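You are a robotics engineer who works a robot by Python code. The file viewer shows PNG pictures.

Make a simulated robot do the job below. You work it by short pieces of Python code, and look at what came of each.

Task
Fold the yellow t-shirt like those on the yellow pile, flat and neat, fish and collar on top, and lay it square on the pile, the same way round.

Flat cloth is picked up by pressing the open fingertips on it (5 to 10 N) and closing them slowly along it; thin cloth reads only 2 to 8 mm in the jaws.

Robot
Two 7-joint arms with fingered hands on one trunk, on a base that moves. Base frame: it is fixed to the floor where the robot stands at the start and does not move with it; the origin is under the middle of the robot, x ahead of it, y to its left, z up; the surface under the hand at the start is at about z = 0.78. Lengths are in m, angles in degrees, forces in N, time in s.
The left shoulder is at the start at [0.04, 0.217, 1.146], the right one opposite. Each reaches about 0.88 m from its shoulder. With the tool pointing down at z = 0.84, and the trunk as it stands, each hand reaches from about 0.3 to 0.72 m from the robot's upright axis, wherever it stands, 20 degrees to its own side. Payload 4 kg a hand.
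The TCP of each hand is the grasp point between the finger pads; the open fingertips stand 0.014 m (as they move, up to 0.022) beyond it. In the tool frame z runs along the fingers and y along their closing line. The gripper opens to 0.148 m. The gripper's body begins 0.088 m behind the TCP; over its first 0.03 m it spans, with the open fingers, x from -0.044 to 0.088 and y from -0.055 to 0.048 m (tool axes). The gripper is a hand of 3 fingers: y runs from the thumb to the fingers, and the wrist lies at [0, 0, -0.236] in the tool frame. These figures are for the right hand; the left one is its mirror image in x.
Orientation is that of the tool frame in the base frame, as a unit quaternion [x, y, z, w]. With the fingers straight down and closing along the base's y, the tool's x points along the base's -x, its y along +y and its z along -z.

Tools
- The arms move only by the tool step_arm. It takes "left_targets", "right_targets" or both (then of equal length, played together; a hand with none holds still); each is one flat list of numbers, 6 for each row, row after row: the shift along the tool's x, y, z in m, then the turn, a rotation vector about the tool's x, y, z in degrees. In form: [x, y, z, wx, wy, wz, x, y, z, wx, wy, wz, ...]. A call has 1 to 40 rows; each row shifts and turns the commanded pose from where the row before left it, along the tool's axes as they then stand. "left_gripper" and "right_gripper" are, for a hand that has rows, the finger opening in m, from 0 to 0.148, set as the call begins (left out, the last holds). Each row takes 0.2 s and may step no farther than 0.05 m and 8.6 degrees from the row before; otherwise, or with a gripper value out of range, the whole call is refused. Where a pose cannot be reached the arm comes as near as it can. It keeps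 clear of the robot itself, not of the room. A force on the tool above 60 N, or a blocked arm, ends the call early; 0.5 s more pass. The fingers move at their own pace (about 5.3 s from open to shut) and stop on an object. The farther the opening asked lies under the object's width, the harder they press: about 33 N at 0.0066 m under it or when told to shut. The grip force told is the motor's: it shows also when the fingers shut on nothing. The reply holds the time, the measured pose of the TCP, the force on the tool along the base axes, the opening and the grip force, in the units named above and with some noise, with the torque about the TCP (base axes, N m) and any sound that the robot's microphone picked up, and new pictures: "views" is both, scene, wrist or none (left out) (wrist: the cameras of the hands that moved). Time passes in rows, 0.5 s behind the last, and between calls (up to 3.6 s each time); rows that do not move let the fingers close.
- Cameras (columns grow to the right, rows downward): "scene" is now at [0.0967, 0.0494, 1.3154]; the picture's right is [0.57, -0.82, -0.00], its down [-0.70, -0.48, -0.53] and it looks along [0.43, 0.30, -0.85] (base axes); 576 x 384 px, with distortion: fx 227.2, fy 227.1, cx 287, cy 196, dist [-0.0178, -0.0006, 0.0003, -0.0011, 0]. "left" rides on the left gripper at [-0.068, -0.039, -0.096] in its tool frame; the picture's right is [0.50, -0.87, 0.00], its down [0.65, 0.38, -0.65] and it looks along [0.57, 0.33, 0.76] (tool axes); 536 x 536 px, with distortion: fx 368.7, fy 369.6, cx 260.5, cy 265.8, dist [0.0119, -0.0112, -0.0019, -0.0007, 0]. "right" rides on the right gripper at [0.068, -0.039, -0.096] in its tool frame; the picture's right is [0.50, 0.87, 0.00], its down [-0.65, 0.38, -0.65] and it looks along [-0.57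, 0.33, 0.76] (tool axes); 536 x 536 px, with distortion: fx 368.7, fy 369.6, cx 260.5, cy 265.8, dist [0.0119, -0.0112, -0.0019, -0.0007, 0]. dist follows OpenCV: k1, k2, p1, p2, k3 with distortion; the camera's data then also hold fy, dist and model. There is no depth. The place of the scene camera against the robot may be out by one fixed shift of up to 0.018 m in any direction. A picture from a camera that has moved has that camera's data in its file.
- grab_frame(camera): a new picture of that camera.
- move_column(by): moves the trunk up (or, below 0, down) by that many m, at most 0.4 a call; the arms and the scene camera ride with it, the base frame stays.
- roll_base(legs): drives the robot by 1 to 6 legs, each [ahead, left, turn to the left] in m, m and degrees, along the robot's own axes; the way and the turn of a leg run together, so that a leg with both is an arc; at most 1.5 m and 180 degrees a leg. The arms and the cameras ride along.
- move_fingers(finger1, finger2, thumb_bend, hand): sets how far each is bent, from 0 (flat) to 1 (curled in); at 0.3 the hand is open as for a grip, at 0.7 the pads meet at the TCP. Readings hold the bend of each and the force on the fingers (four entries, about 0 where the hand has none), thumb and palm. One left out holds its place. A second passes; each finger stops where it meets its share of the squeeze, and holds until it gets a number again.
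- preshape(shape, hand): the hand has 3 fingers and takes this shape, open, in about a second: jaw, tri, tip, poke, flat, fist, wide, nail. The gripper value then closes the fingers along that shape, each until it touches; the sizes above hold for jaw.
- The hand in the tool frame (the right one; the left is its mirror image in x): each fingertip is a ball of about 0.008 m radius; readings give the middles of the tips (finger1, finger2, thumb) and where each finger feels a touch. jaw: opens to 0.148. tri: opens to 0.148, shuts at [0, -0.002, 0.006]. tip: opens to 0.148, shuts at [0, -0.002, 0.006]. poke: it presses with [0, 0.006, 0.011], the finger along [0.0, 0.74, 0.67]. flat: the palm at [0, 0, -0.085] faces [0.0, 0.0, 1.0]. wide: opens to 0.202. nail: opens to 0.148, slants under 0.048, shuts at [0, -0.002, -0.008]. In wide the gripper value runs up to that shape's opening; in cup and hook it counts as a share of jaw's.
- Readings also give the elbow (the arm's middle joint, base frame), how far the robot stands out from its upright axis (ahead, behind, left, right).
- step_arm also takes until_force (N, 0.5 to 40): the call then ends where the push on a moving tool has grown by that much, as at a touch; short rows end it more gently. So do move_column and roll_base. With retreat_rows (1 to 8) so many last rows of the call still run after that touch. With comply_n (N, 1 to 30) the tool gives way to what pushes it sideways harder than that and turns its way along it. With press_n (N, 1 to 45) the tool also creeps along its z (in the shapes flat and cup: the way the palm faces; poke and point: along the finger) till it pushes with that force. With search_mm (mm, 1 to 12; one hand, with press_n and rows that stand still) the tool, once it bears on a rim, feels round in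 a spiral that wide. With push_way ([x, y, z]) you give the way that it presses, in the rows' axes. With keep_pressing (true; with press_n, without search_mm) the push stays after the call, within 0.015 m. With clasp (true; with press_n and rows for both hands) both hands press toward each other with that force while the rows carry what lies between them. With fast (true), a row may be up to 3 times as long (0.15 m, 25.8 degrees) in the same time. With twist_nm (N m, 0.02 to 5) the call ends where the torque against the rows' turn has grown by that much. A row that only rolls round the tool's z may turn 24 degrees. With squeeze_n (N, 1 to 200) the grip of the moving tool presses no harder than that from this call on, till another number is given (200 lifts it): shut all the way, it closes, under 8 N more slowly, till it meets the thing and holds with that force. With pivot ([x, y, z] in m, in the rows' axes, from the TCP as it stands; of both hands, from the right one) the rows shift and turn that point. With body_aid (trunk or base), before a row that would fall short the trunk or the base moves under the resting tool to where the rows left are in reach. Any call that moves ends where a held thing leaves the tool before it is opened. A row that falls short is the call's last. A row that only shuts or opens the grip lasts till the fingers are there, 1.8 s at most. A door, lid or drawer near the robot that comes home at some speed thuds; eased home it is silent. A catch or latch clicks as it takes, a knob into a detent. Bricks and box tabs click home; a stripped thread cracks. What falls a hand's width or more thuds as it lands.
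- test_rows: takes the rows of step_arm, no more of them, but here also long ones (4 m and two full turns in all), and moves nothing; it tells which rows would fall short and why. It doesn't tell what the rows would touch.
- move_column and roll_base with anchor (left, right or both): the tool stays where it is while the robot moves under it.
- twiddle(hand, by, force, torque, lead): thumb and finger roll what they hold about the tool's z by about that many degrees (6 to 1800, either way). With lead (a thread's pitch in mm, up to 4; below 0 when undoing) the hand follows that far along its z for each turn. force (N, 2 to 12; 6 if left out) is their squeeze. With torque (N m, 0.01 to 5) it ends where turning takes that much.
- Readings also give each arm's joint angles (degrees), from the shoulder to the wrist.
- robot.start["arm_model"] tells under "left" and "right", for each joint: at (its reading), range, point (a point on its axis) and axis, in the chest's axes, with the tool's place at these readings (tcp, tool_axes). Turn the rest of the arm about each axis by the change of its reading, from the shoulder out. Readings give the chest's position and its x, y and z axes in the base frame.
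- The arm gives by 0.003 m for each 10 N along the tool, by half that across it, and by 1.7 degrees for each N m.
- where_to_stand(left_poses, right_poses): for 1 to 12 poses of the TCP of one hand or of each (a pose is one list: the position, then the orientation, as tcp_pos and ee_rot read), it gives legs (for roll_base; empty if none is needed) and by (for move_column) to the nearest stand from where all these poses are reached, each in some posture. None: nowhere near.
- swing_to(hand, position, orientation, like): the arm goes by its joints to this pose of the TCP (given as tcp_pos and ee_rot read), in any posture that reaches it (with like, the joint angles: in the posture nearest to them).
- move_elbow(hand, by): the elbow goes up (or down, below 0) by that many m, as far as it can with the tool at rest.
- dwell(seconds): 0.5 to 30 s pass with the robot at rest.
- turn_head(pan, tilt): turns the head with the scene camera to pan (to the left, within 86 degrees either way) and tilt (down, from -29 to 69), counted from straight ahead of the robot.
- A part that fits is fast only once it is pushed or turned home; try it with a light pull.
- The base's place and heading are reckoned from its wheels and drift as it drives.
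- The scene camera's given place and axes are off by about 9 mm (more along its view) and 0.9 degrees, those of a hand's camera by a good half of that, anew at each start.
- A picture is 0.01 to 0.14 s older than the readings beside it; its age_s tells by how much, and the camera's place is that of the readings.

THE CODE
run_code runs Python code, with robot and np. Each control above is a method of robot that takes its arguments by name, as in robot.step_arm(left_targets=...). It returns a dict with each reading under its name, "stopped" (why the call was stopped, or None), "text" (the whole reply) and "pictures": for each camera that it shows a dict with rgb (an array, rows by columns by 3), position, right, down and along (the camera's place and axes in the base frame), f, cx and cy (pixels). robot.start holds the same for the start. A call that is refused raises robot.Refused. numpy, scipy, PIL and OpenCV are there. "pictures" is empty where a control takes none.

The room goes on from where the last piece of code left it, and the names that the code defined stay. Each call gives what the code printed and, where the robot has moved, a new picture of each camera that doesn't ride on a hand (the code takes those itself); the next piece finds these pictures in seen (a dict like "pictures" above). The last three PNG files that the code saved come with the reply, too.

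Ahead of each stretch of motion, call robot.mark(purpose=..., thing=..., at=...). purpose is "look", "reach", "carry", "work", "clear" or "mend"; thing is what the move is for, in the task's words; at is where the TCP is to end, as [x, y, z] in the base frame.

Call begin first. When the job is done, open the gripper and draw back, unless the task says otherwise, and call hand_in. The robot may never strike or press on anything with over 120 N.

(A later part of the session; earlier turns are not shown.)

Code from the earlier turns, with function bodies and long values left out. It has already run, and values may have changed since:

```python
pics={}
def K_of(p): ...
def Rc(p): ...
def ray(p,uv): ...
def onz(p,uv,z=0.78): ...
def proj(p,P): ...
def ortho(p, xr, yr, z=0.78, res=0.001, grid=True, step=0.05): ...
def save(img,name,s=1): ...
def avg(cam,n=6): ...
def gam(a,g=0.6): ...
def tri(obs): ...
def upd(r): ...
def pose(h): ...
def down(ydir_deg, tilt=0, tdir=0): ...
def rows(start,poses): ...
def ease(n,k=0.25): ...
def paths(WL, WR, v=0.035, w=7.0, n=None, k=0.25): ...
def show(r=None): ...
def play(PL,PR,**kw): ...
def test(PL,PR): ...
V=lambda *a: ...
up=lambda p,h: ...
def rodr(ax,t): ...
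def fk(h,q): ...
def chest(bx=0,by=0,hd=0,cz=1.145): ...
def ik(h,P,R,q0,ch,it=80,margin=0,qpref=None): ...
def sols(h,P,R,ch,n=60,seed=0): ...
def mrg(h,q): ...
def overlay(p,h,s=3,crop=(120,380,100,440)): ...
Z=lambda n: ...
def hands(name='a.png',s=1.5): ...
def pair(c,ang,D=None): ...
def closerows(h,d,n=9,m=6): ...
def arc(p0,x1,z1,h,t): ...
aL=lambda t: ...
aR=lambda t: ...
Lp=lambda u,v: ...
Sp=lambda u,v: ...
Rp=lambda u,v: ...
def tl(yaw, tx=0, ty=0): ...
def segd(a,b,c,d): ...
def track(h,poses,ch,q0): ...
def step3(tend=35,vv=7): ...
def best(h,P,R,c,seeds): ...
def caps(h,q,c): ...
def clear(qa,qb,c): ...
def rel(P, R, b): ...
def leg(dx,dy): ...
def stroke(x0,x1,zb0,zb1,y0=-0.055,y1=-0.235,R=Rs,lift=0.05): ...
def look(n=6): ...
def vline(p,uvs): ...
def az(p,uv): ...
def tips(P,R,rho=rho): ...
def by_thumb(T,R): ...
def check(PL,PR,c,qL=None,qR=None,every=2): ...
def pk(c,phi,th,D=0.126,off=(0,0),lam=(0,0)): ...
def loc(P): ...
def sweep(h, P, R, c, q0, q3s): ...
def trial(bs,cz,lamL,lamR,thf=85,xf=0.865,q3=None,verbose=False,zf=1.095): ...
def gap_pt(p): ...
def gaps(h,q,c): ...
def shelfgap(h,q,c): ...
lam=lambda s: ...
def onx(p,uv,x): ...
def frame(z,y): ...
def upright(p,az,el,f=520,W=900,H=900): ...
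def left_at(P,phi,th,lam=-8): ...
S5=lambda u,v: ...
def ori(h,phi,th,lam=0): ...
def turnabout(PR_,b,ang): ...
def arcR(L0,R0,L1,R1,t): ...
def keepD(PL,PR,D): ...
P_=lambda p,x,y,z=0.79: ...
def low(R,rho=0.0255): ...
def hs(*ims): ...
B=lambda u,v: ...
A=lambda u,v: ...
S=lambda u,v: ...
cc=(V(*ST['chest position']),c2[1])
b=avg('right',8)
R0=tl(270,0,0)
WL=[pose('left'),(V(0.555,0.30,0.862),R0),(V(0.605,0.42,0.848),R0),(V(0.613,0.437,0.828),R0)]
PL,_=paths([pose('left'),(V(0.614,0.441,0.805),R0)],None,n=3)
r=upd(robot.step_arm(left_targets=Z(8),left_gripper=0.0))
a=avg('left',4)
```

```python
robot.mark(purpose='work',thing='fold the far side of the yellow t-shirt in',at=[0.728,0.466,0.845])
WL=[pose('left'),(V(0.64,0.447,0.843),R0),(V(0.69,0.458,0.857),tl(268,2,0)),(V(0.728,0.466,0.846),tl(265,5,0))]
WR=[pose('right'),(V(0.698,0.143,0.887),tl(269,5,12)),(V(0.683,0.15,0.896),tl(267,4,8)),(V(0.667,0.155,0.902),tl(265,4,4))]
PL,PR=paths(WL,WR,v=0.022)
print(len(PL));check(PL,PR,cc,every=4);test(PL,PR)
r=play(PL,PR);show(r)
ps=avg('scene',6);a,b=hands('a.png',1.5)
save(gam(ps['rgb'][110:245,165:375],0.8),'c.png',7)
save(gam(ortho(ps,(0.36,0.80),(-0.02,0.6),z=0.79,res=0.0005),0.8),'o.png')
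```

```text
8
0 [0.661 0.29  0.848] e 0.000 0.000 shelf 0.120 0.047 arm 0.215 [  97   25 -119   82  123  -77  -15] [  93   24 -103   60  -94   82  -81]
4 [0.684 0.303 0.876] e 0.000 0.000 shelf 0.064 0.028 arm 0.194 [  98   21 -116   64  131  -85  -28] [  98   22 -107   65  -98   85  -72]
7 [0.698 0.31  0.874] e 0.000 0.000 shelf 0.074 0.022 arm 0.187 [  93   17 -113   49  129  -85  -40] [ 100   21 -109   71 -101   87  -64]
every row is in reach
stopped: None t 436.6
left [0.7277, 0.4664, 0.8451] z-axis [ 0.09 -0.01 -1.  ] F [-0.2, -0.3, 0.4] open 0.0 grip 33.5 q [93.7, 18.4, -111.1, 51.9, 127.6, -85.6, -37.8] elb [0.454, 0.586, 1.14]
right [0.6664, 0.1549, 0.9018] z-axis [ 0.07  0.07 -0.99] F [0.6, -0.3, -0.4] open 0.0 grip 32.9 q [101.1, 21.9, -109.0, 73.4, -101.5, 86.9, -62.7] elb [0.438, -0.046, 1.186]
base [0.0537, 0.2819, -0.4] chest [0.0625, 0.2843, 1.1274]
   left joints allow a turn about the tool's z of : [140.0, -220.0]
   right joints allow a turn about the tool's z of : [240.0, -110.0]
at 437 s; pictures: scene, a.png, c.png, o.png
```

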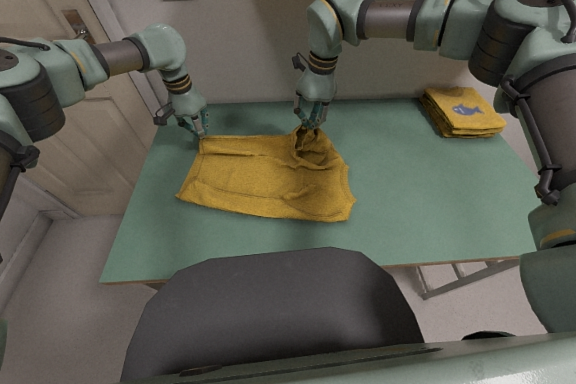

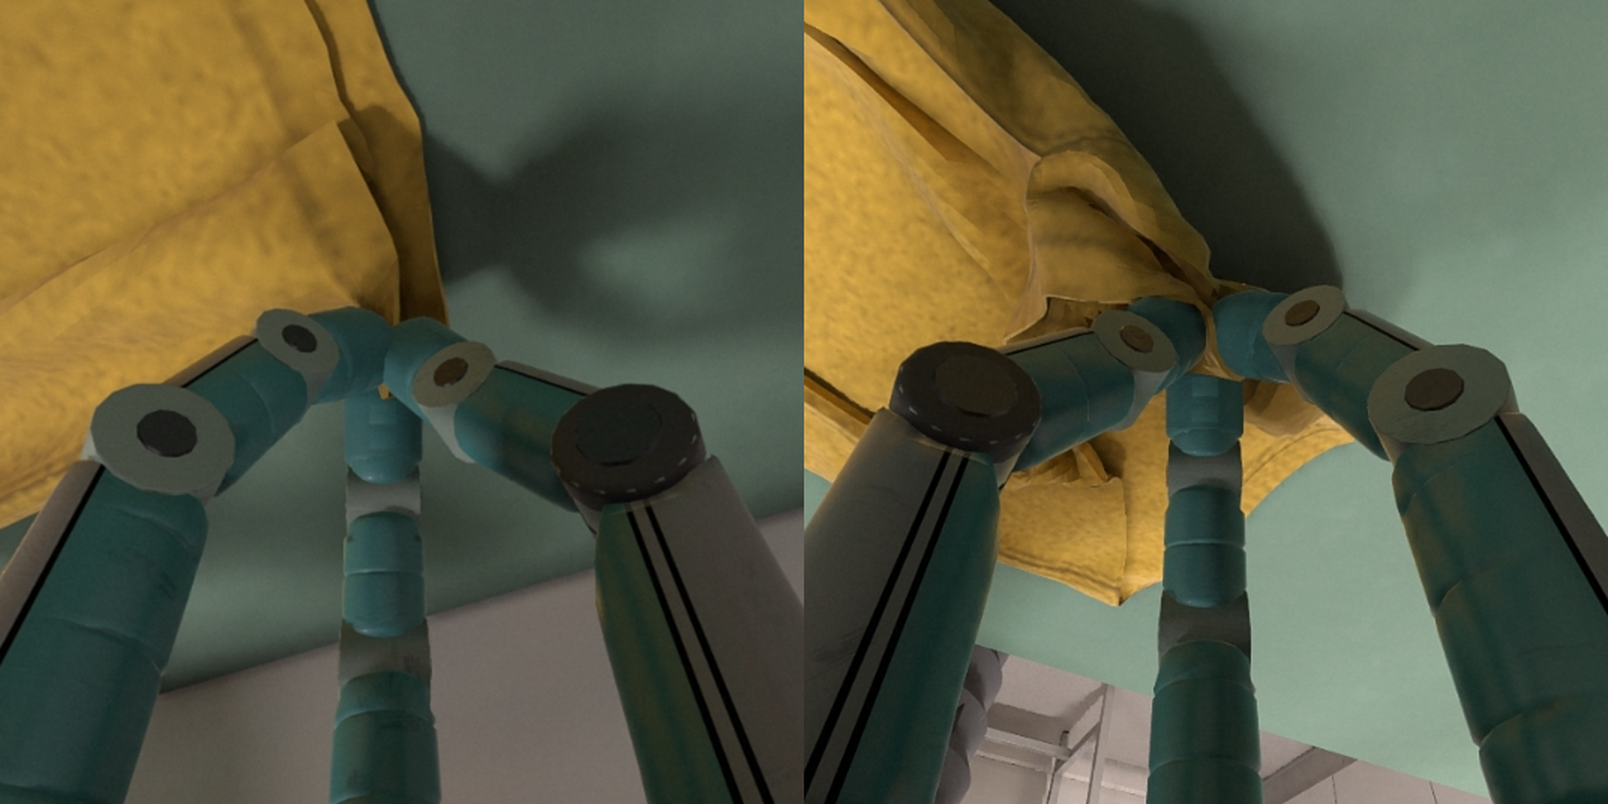

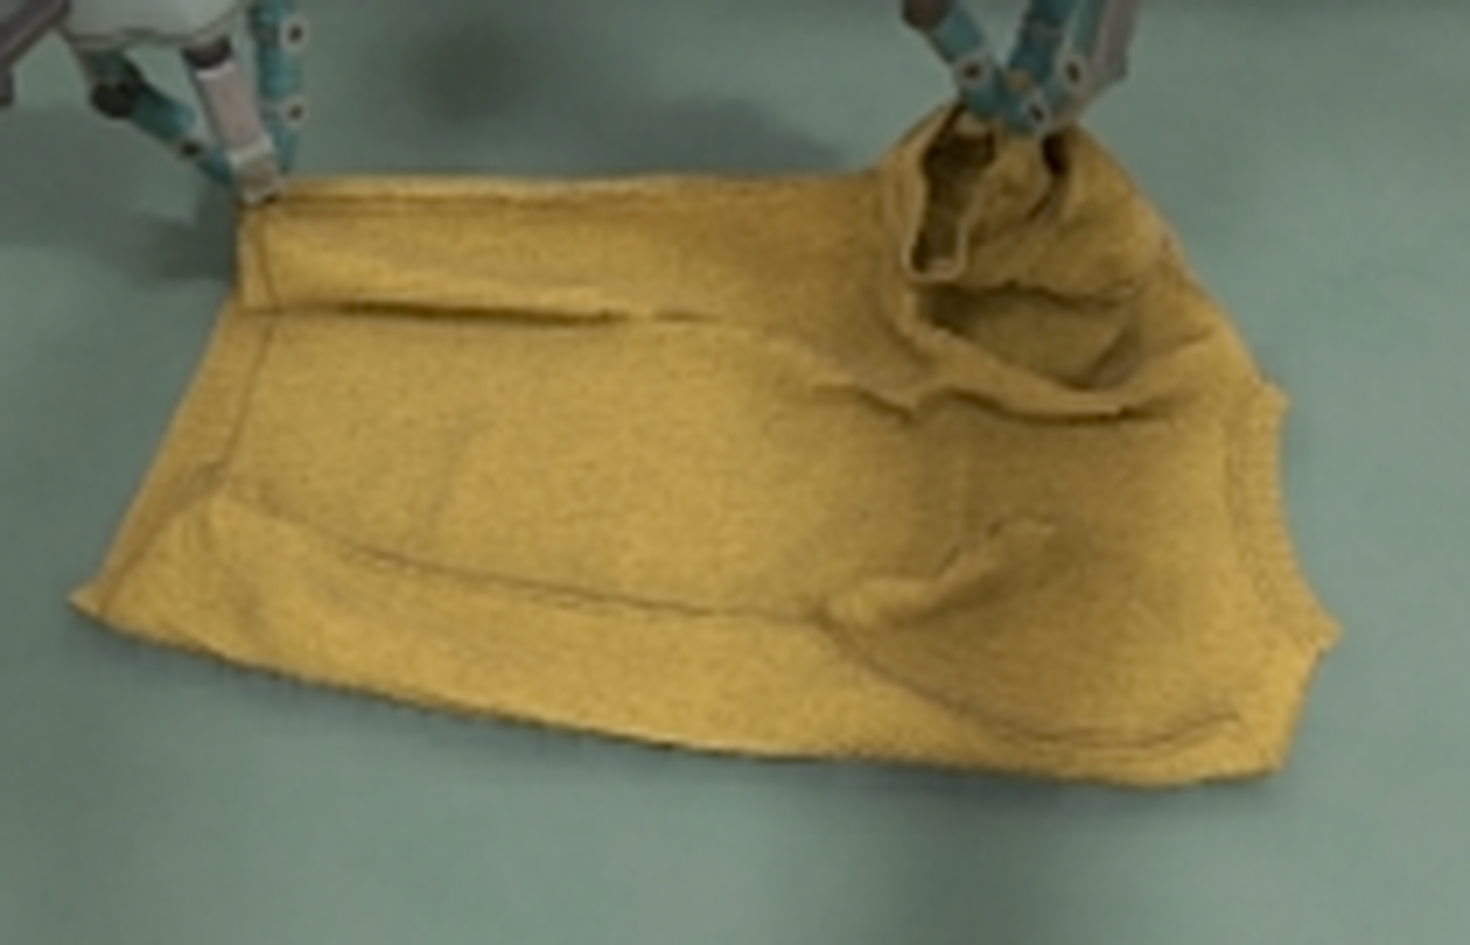

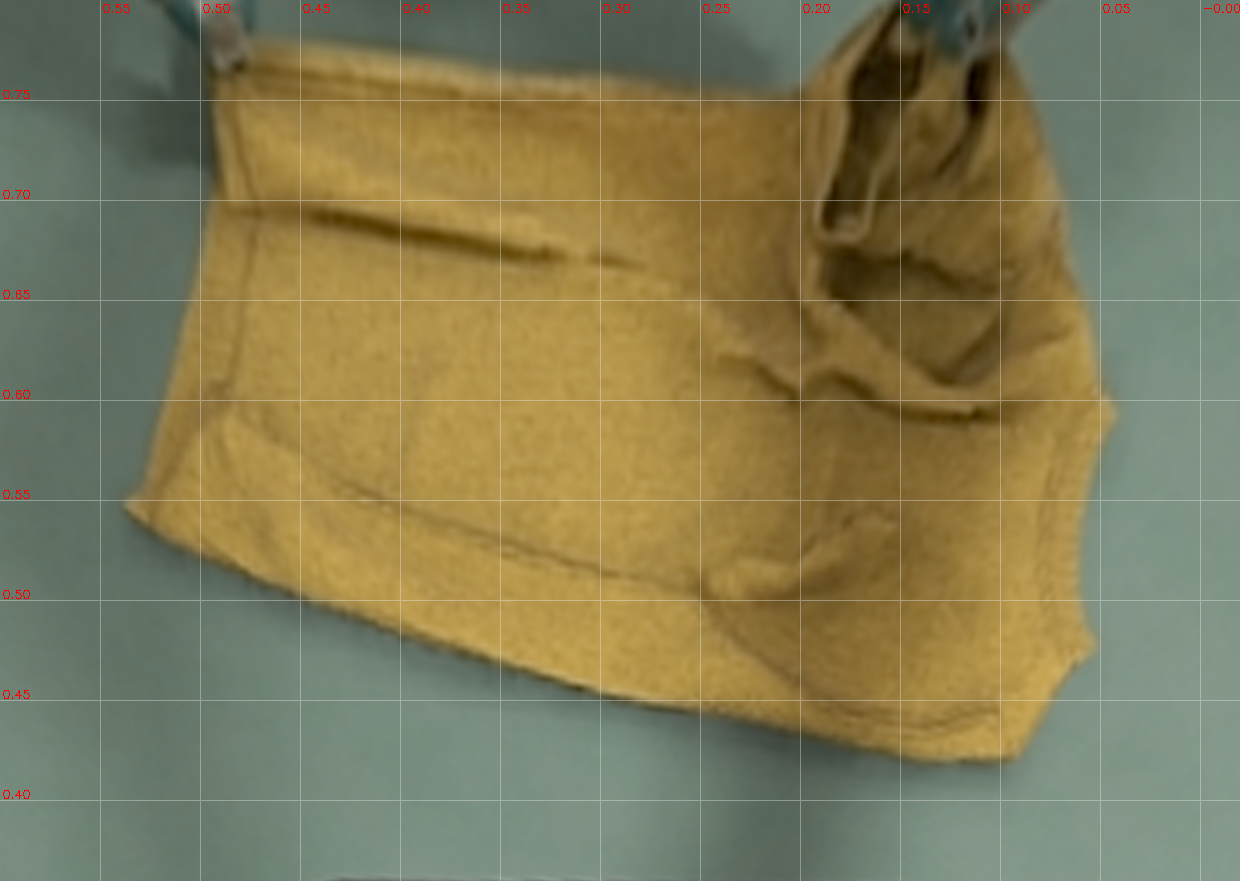

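```python
robot.mark(purpose='work',thing='fold the far side of the yellow t-shirt in',at=[0.548,0.172,0.838])
WL=[pose('left'),(V(0.712,0.469,0.842),tl(264,5,0)),(V(0.697,0.473,0.832),tl(262,5,0)),(V(0.684,0.476,0.817),tl(260,5,0))]
WR=[pose('right'),(V(0.62,0.162,0.899),tl(263,5,1)),(V(0.577,0.168,0.875),tl(261,6,0)),(V(0.548,0.172,0.838),tl(260,8,0))]
PL,PR=paths(WL,WR,v=0.02)
print(len(PL));test(PL,PR)
r=play(PL,PR);show(r)
ps=avg('scene',6);a,b=hands('a.png',1.5)
save(gam(ps['rgb'][110:245,165:375],0.8),'c.png',7)
save(gam(ortho(ps,(0.36,0.80),(-0.02,0.6),z=0.79,res=0.0005),0.8),'o.png')
```

```text
9
every row is in reach
stopped: None t 440.2
left [0.6838, 0.4759, 0.8169] z-axis [ 0.08  0.   -1.  ] F [0.0, -0.1, 0.6] open 0.0 grip 32.8 q [94.4, 25.3, -114.6, 69.3, 120.8, -78.7, -34.6] elb [0.441, 0.628, 1.143]
right [0.548, 0.1715, 0.8376] z-axis [ 0.14 -0.01 -0.99] F [0.2, 0.8, -0.3] open 0.0 grip 33.2 q [98.6, 27.0, -112.5, 107.8, -120.1, 81.7, -21.9] elb [0.429, -0.077, 1.168]
base [0.0537, 0.2819, -0.4] chest [0.0621, 0.2845, 1.1283]
   left joints allow a turn about the tool's z of : [140.0, -220.0]
   right joints allow a turn about the tool's z of : [230.0, -160.0]
at 440 s; pictures: scene, a.png, c.png, o.png
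```

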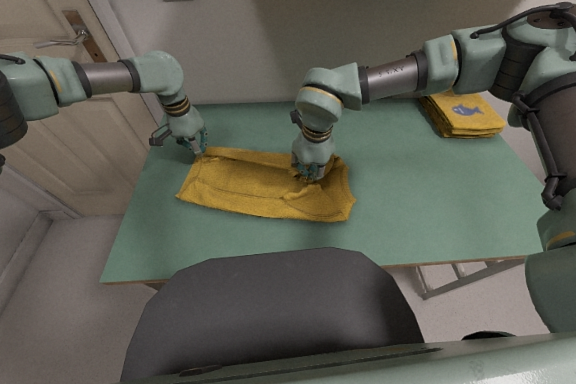

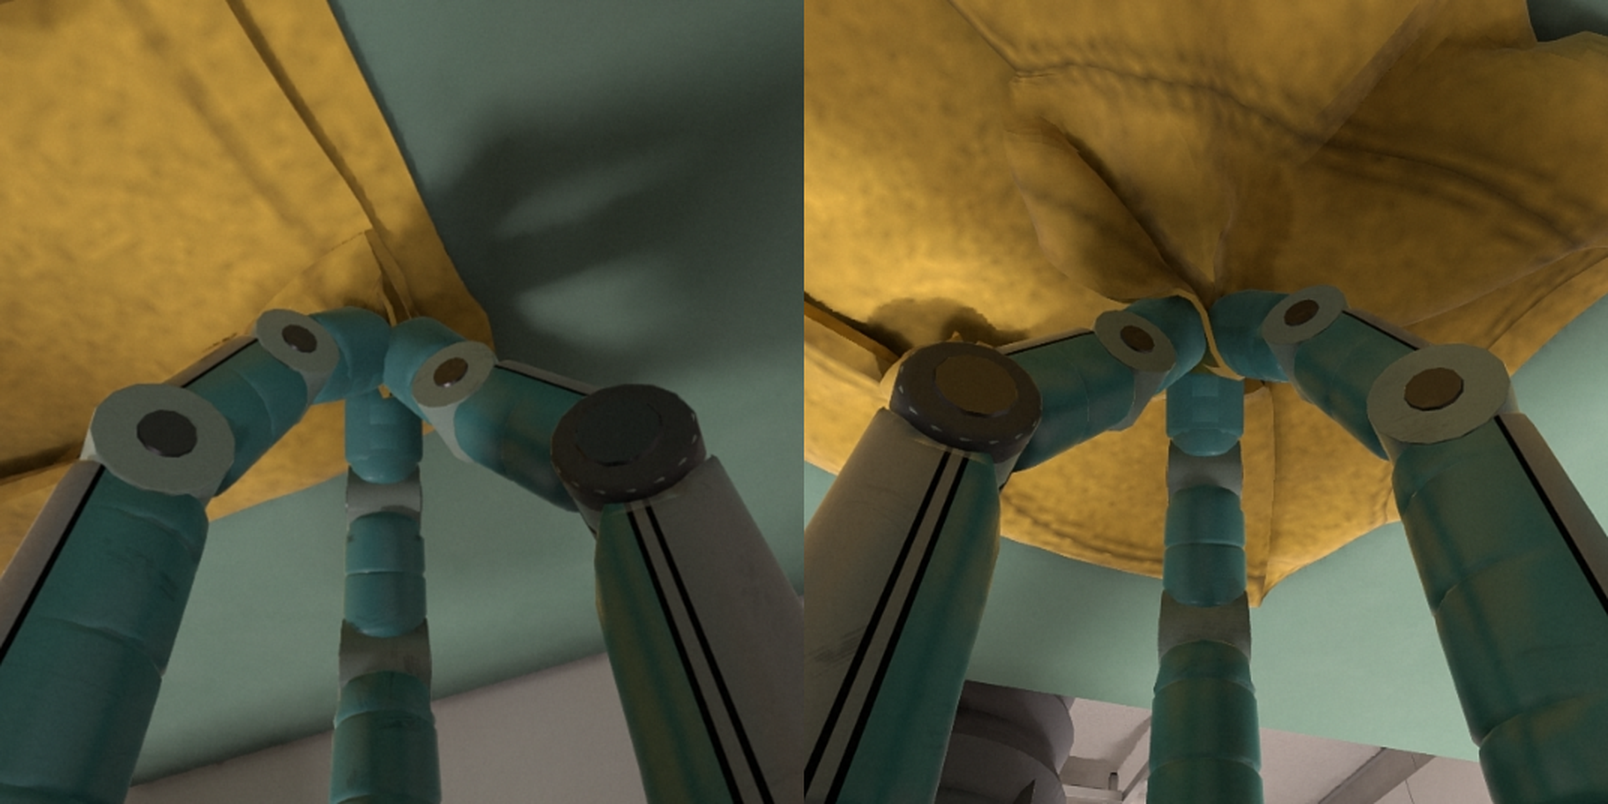

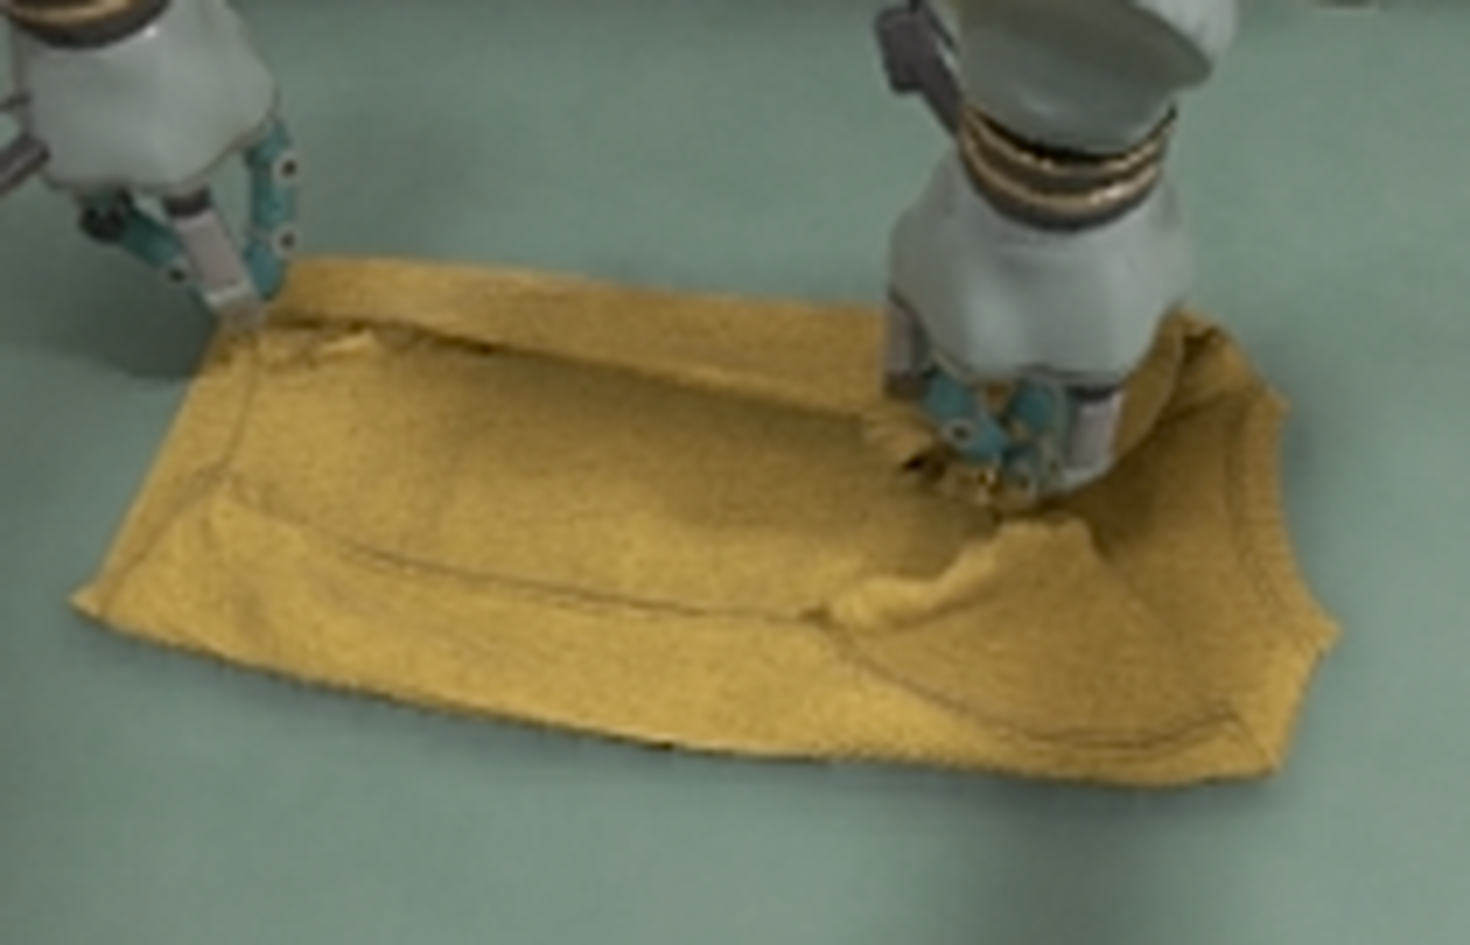

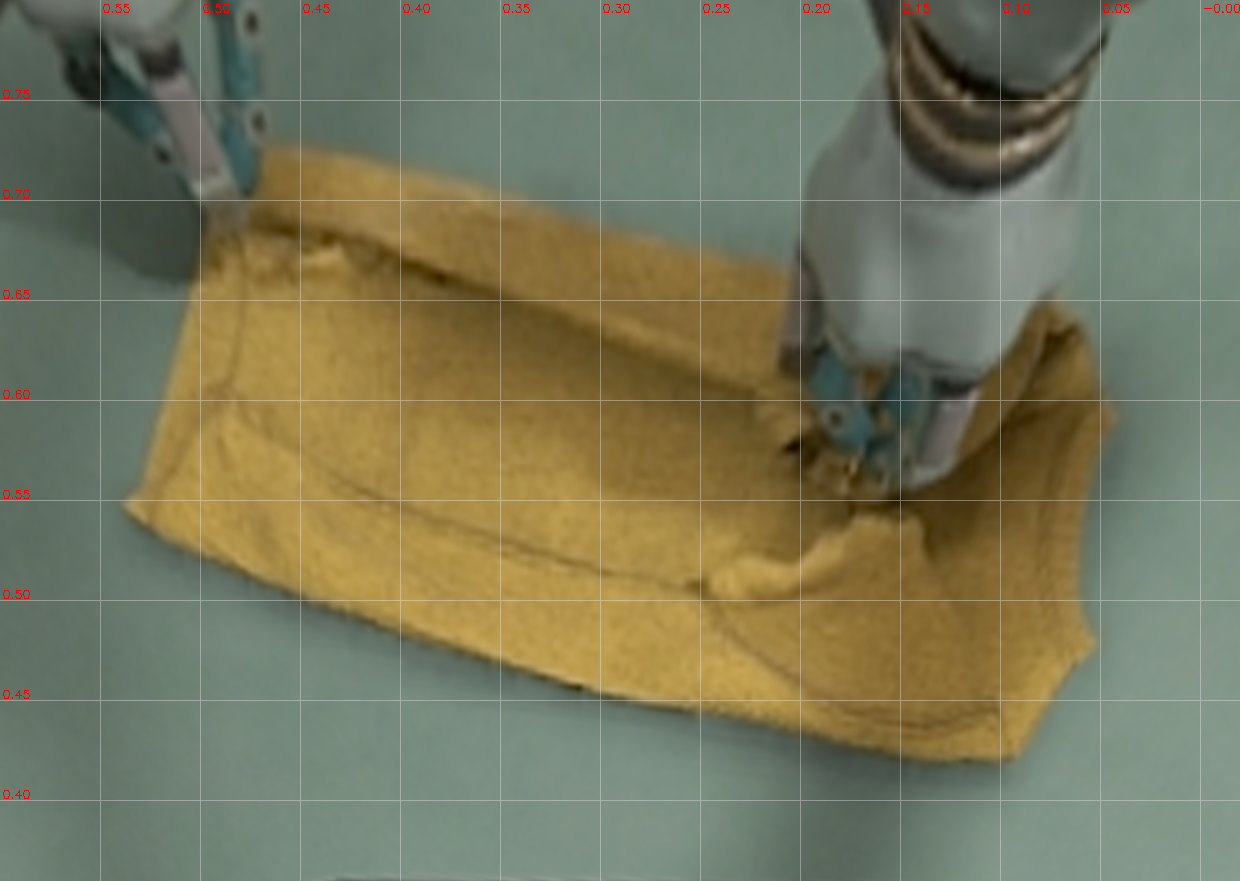

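```python
robot.mark(purpose='work',thing='lay the far flap of the yellow t-shirt down',at=[0.503,0.18,0.821])
WL=[pose('left'),(V(0.662,0.481,0.813),tl(260,5,0))]
WR=[pose('right'),(V(0.503,0.180,0.822),tl(260,10,0))]
PL,PR=paths(WL,WR,n=5)
r=play(PL,PR);show(r)
ps=avg('scene',6);a,b=hands('a.png',1.5)
save(gam(ortho(ps,(0.36,0.80),(-0.02,0.6),z=0.79,res=0.0005),0.8),'o.png')
save(gam(ortho(b,(0.42,0.68),(0.02,0.30),z=0.795,res=0.0003,step=0.02),0.7),'b.png')
```

```text
stopped: None t 441.6
left [0.6627, 0.4813, 0.8136] z-axis [ 0.08  0.   -1.  ] F [0.1, -0.3, 0.4] open 0.0 grip 33.0 q [95.3, 28.4, -115.6, 76.6, 118.1, -77.1, -30.8] elb [0.434, 0.647, 1.147]
right [0.5039, 0.18, 0.8226] z-axis [ 0.18  0.   -0.98] F [0.5, -0.3, 0.6] open 0.0 grip 33.1 q [97.0, 27.4, -113.5, 118.8, -129.2, 82.4, -9.4] elb [0.428, -0.0799, 1.158]
base [0.0537, 0.2819, -0.4] chest [0.0618, 0.2847, 1.1283]
   left joints allow a turn about the tool's z of : [150.0, -220.0]
   right joints allow a turn about the tool's z of : [210.0, -180.0]
at 442 s; pictures: scene, a.png, o.png, b.png
```

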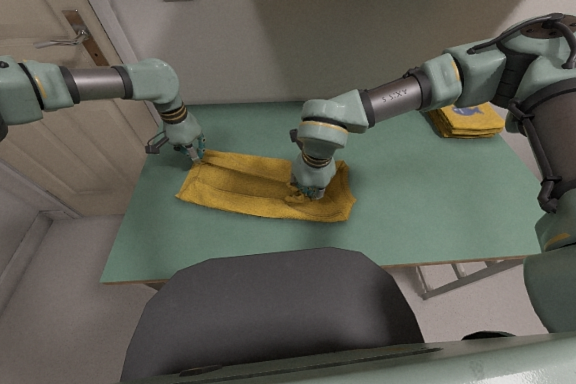

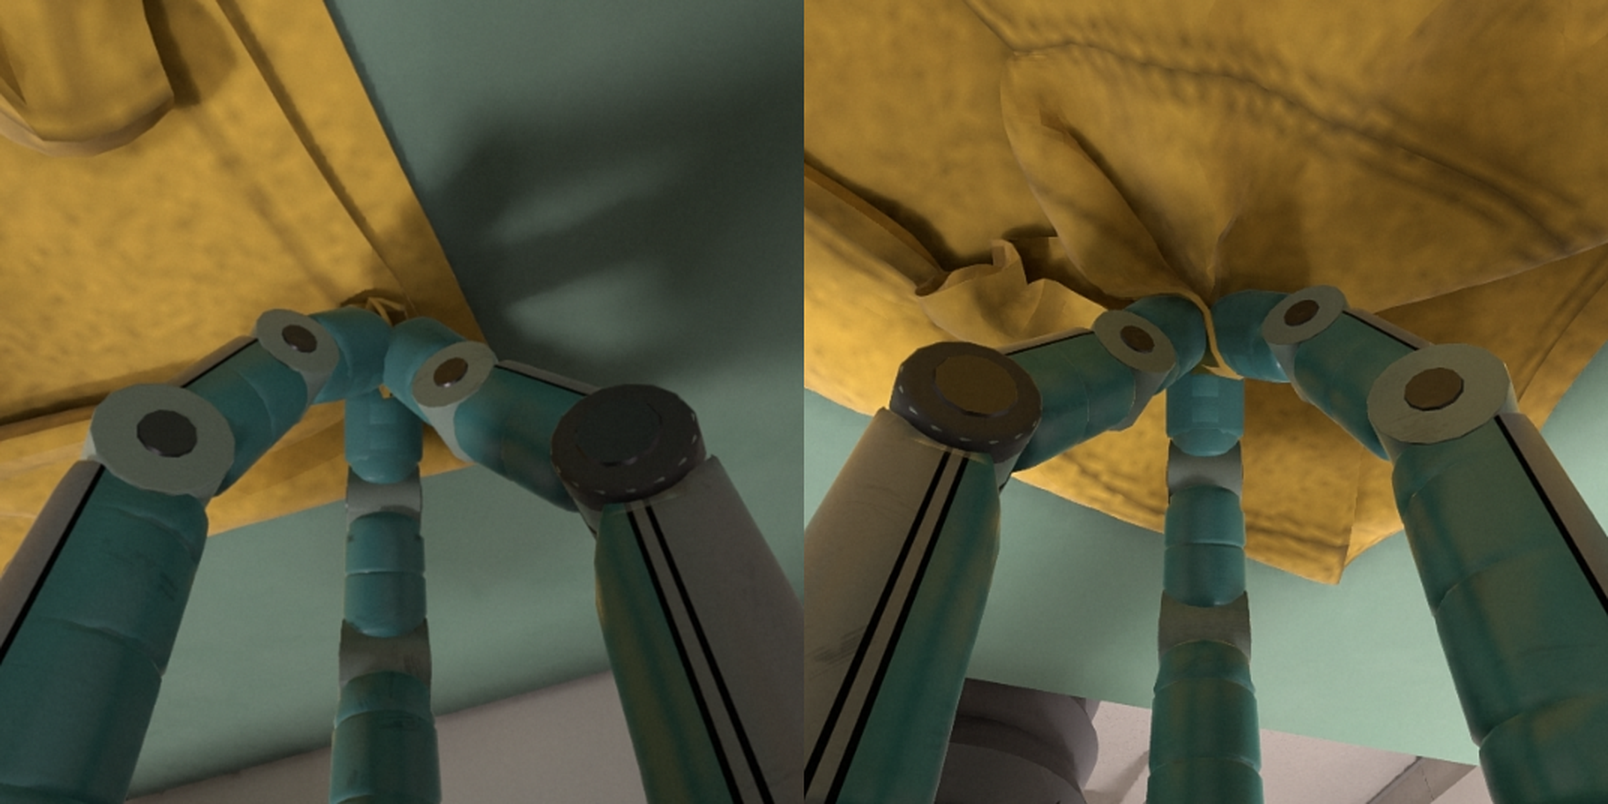

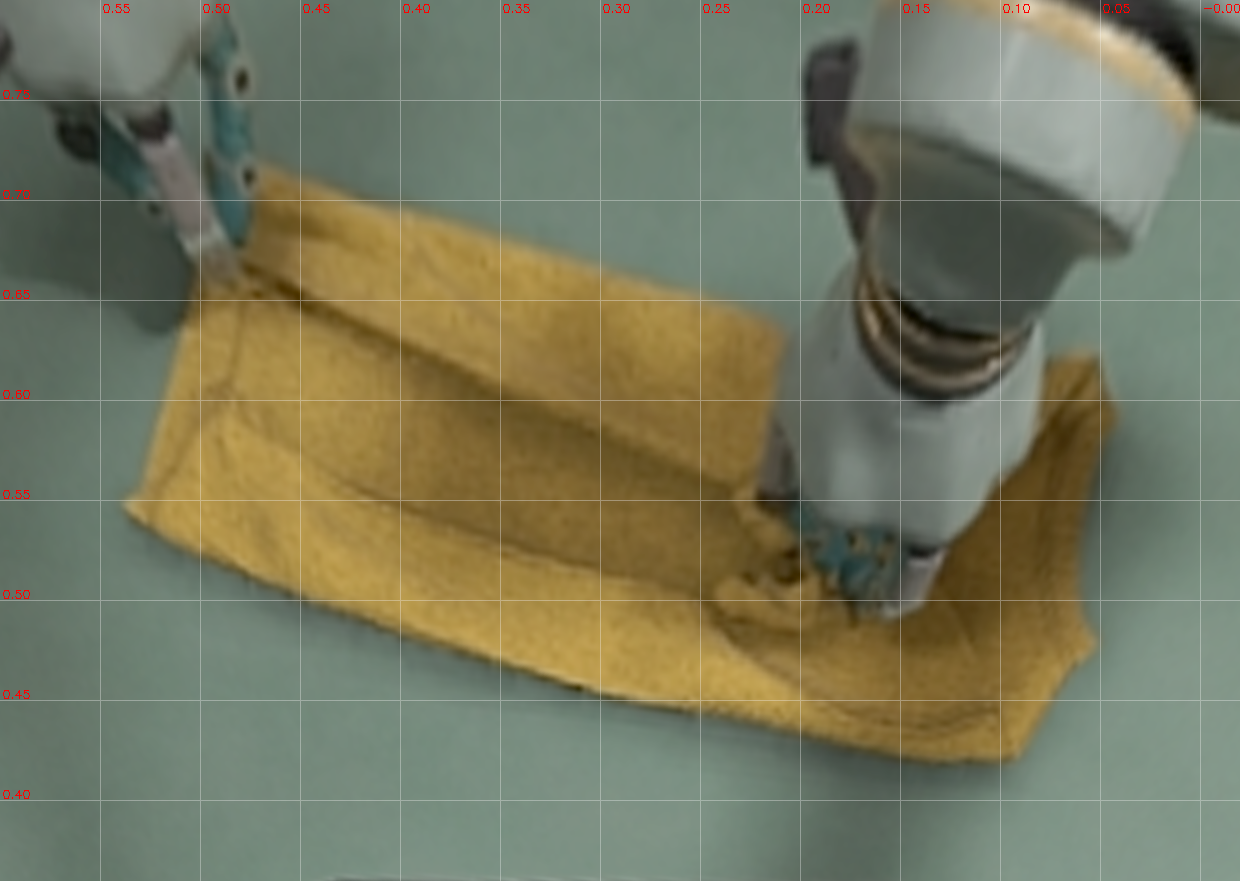

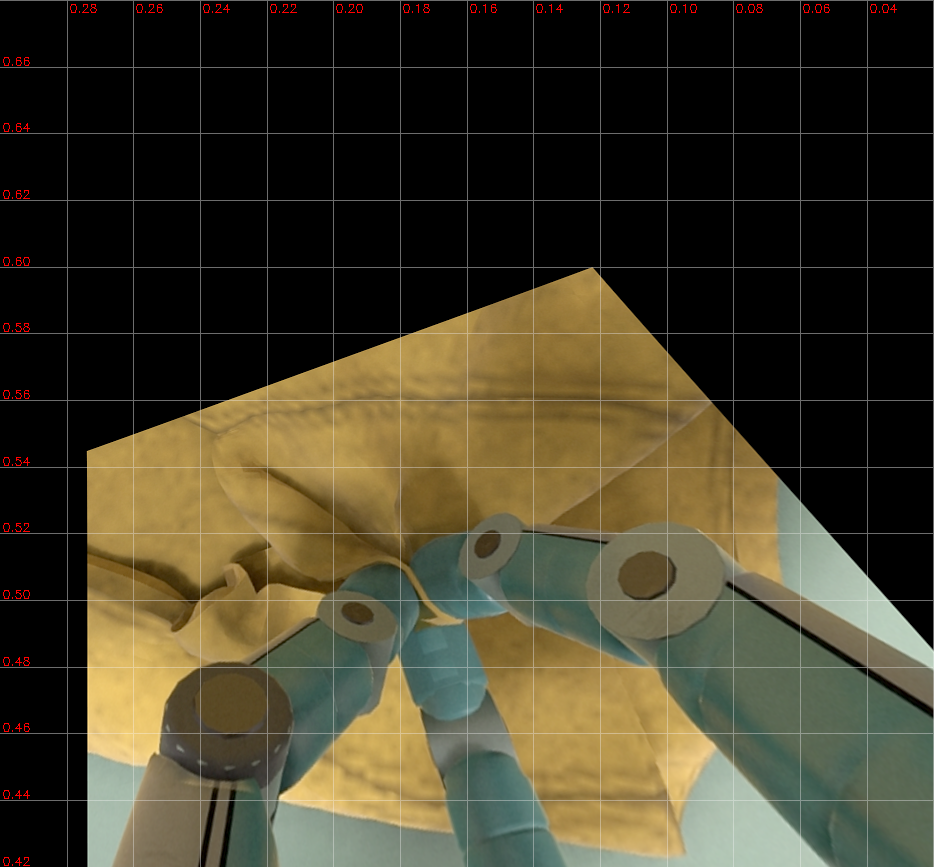

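```python
robot.mark(purpose='clear',thing='let go of the far flap',at=[0.50,0.18,0.875])
zs=(0,0,0,0.001,0.003,0.008,0.018,0.032,0.046,0.054)
pl,pr=pose('left'),pose('right')
PL=[(pl[0]+V(0,0,z),pl[1]) for z in zs];PR=[(pr[0]+V(0,0,z),pr[1]) for z in zs]
r=play(PL,PR,left_gripper=0.04,right_gripper=0.04);show(r)
ps=avg('scene',6);a,b=hands('a.png',1.5)
save(gam(ortho(ps,(0.36,0.80),(-0.02,0.6),z=0.79,res=0.0005),0.8),'o.png')
save(gam(ortho(b,(0.40,0.68),(0.02,0.30),z=0.795,res=0.0003,step=0.02),0.7),'b.png')
```

```text
stopped: None t 445.9
left [0.6621, 0.4811, 0.8667] z-axis [ 0.08  0.   -1.  ] F [0.0, 0.1, 0.0] open 0.0399 grip 0.0 q [101.6, 28.9, -116.2, 78.4, 124.0, -81.5, -29.9] elb [0.428, 0.65, 1.182]
right [0.5035, 0.1802, 0.8756] z-axis [ 0.17  0.   -0.98] F [0.7, -0.2, 0.2] open 0.0394 grip 0.1 q [103.7, 28.1, -111.3, 120.2, -122.1, 84.6, -12.2] elb [0.421, -0.083, 1.198]
base [0.0537, 0.2819, -0.4] chest [0.0617, 0.2846, 1.1279]
   left joints allow a turn about the tool's z of : [150.0, -220.0]
   right joints allow a turn about the tool's z of : [220.0, -170.0]
at 446 s; pictures: scene, a.png, o.png, b.png
```

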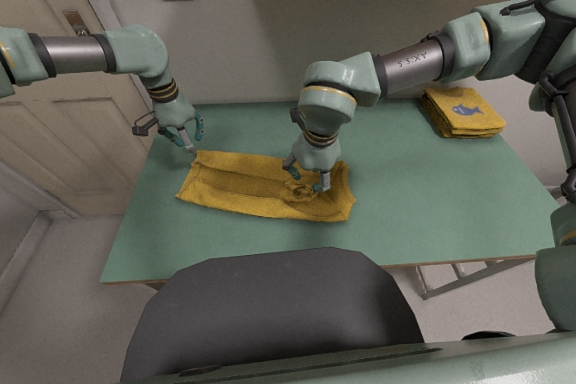

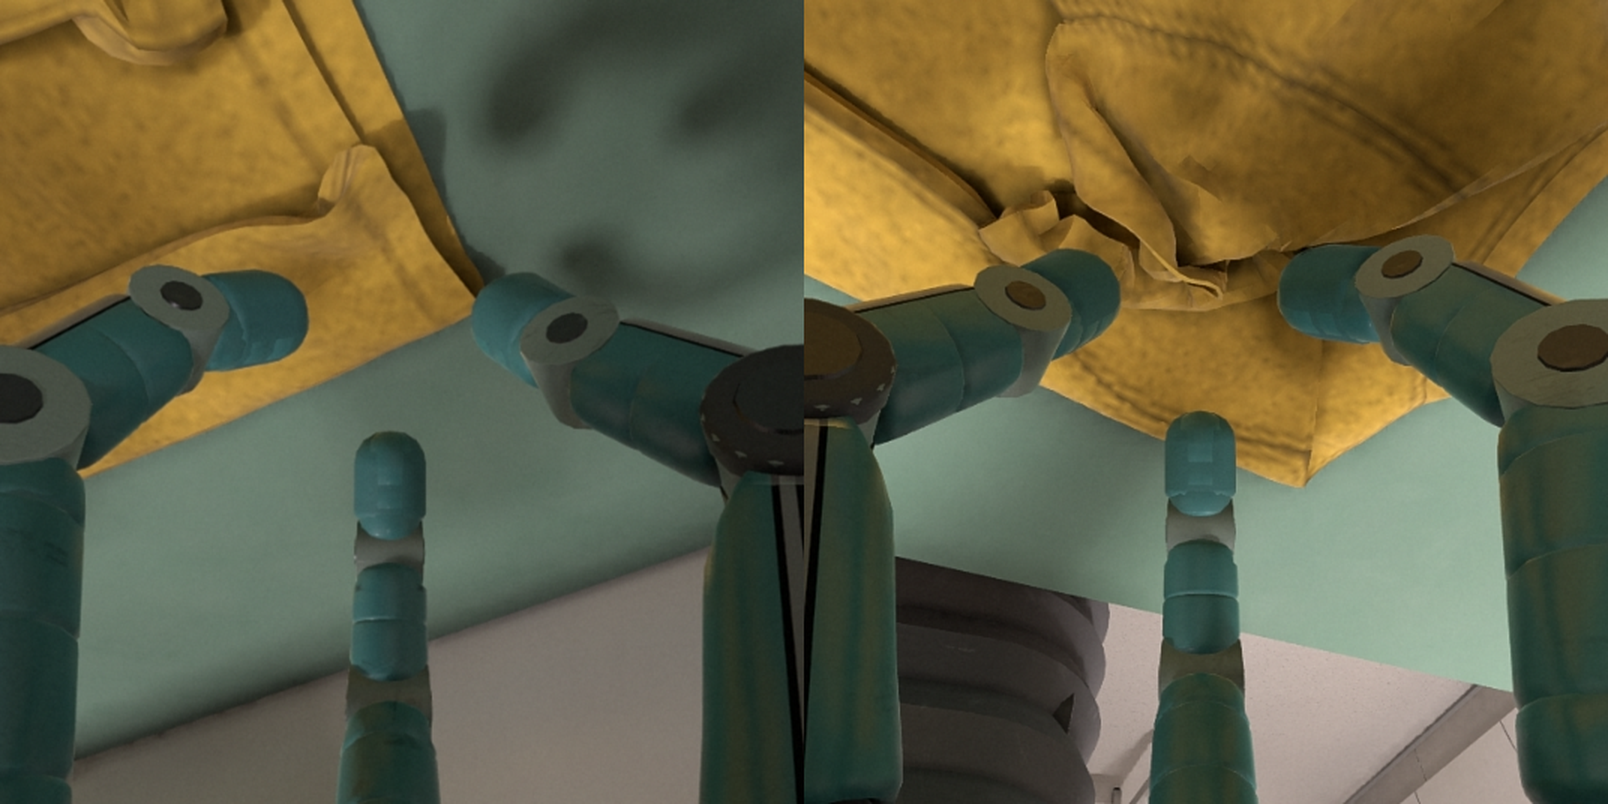

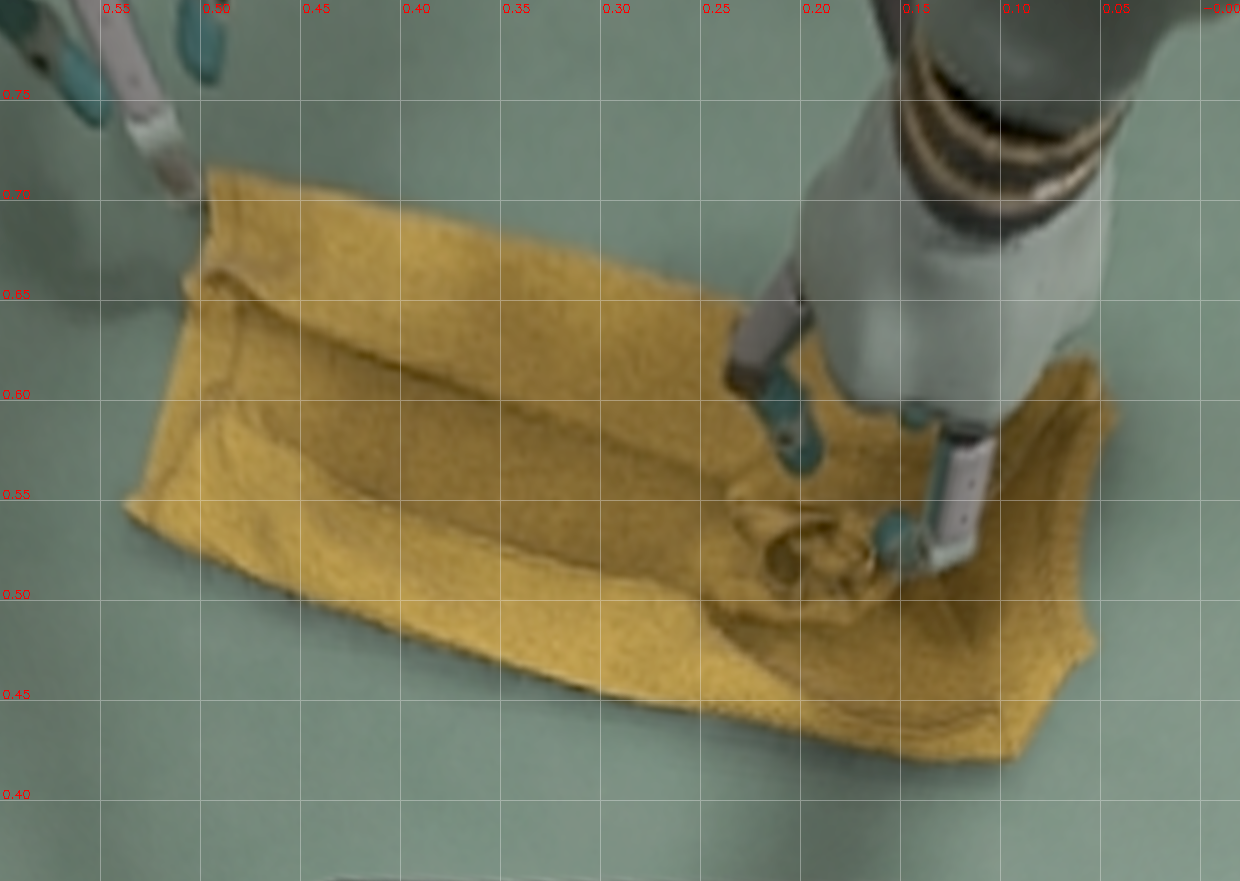

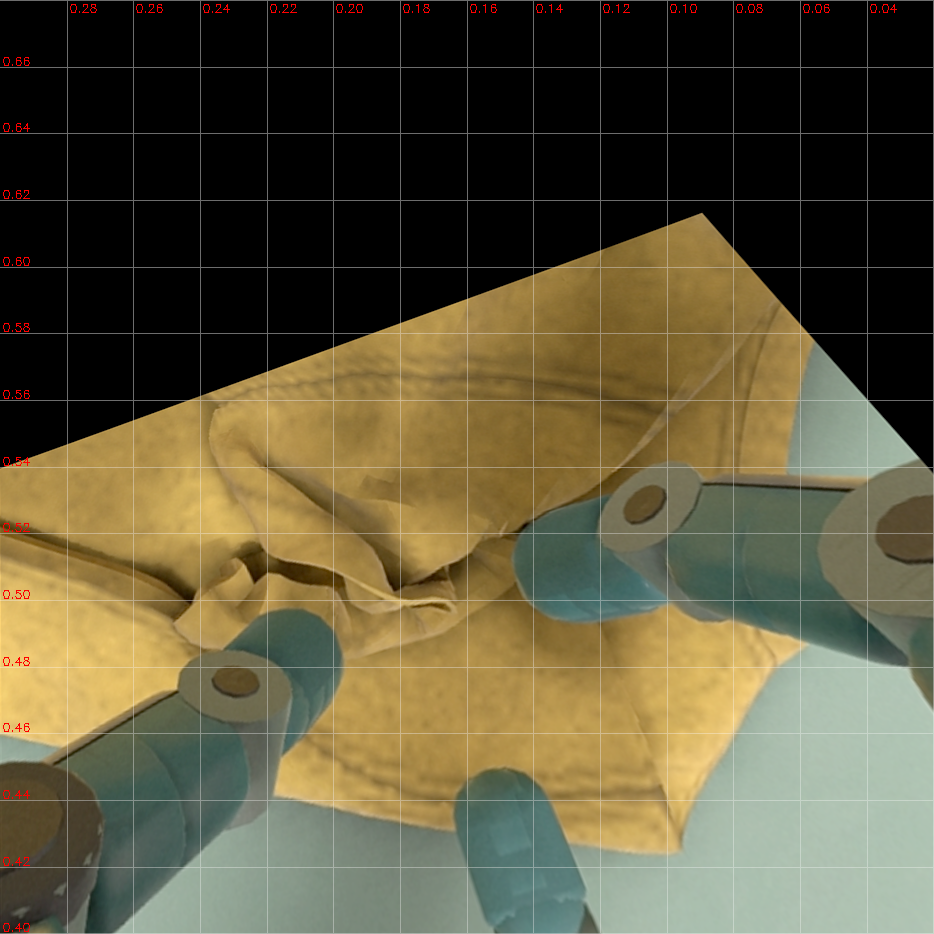

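```python
b=avg('right',10);ps=avg('scene',12);pics['n_r']=b;pics['n_s']=ps
save(gam(b['rgb'][60:260,90:370],0.6),'b.png',5)
save(gam(ps['rgb'][175:215,275:335],0.65),'c.png',22)
```

```text
at 446 s; pictures: b.png, c.png
```

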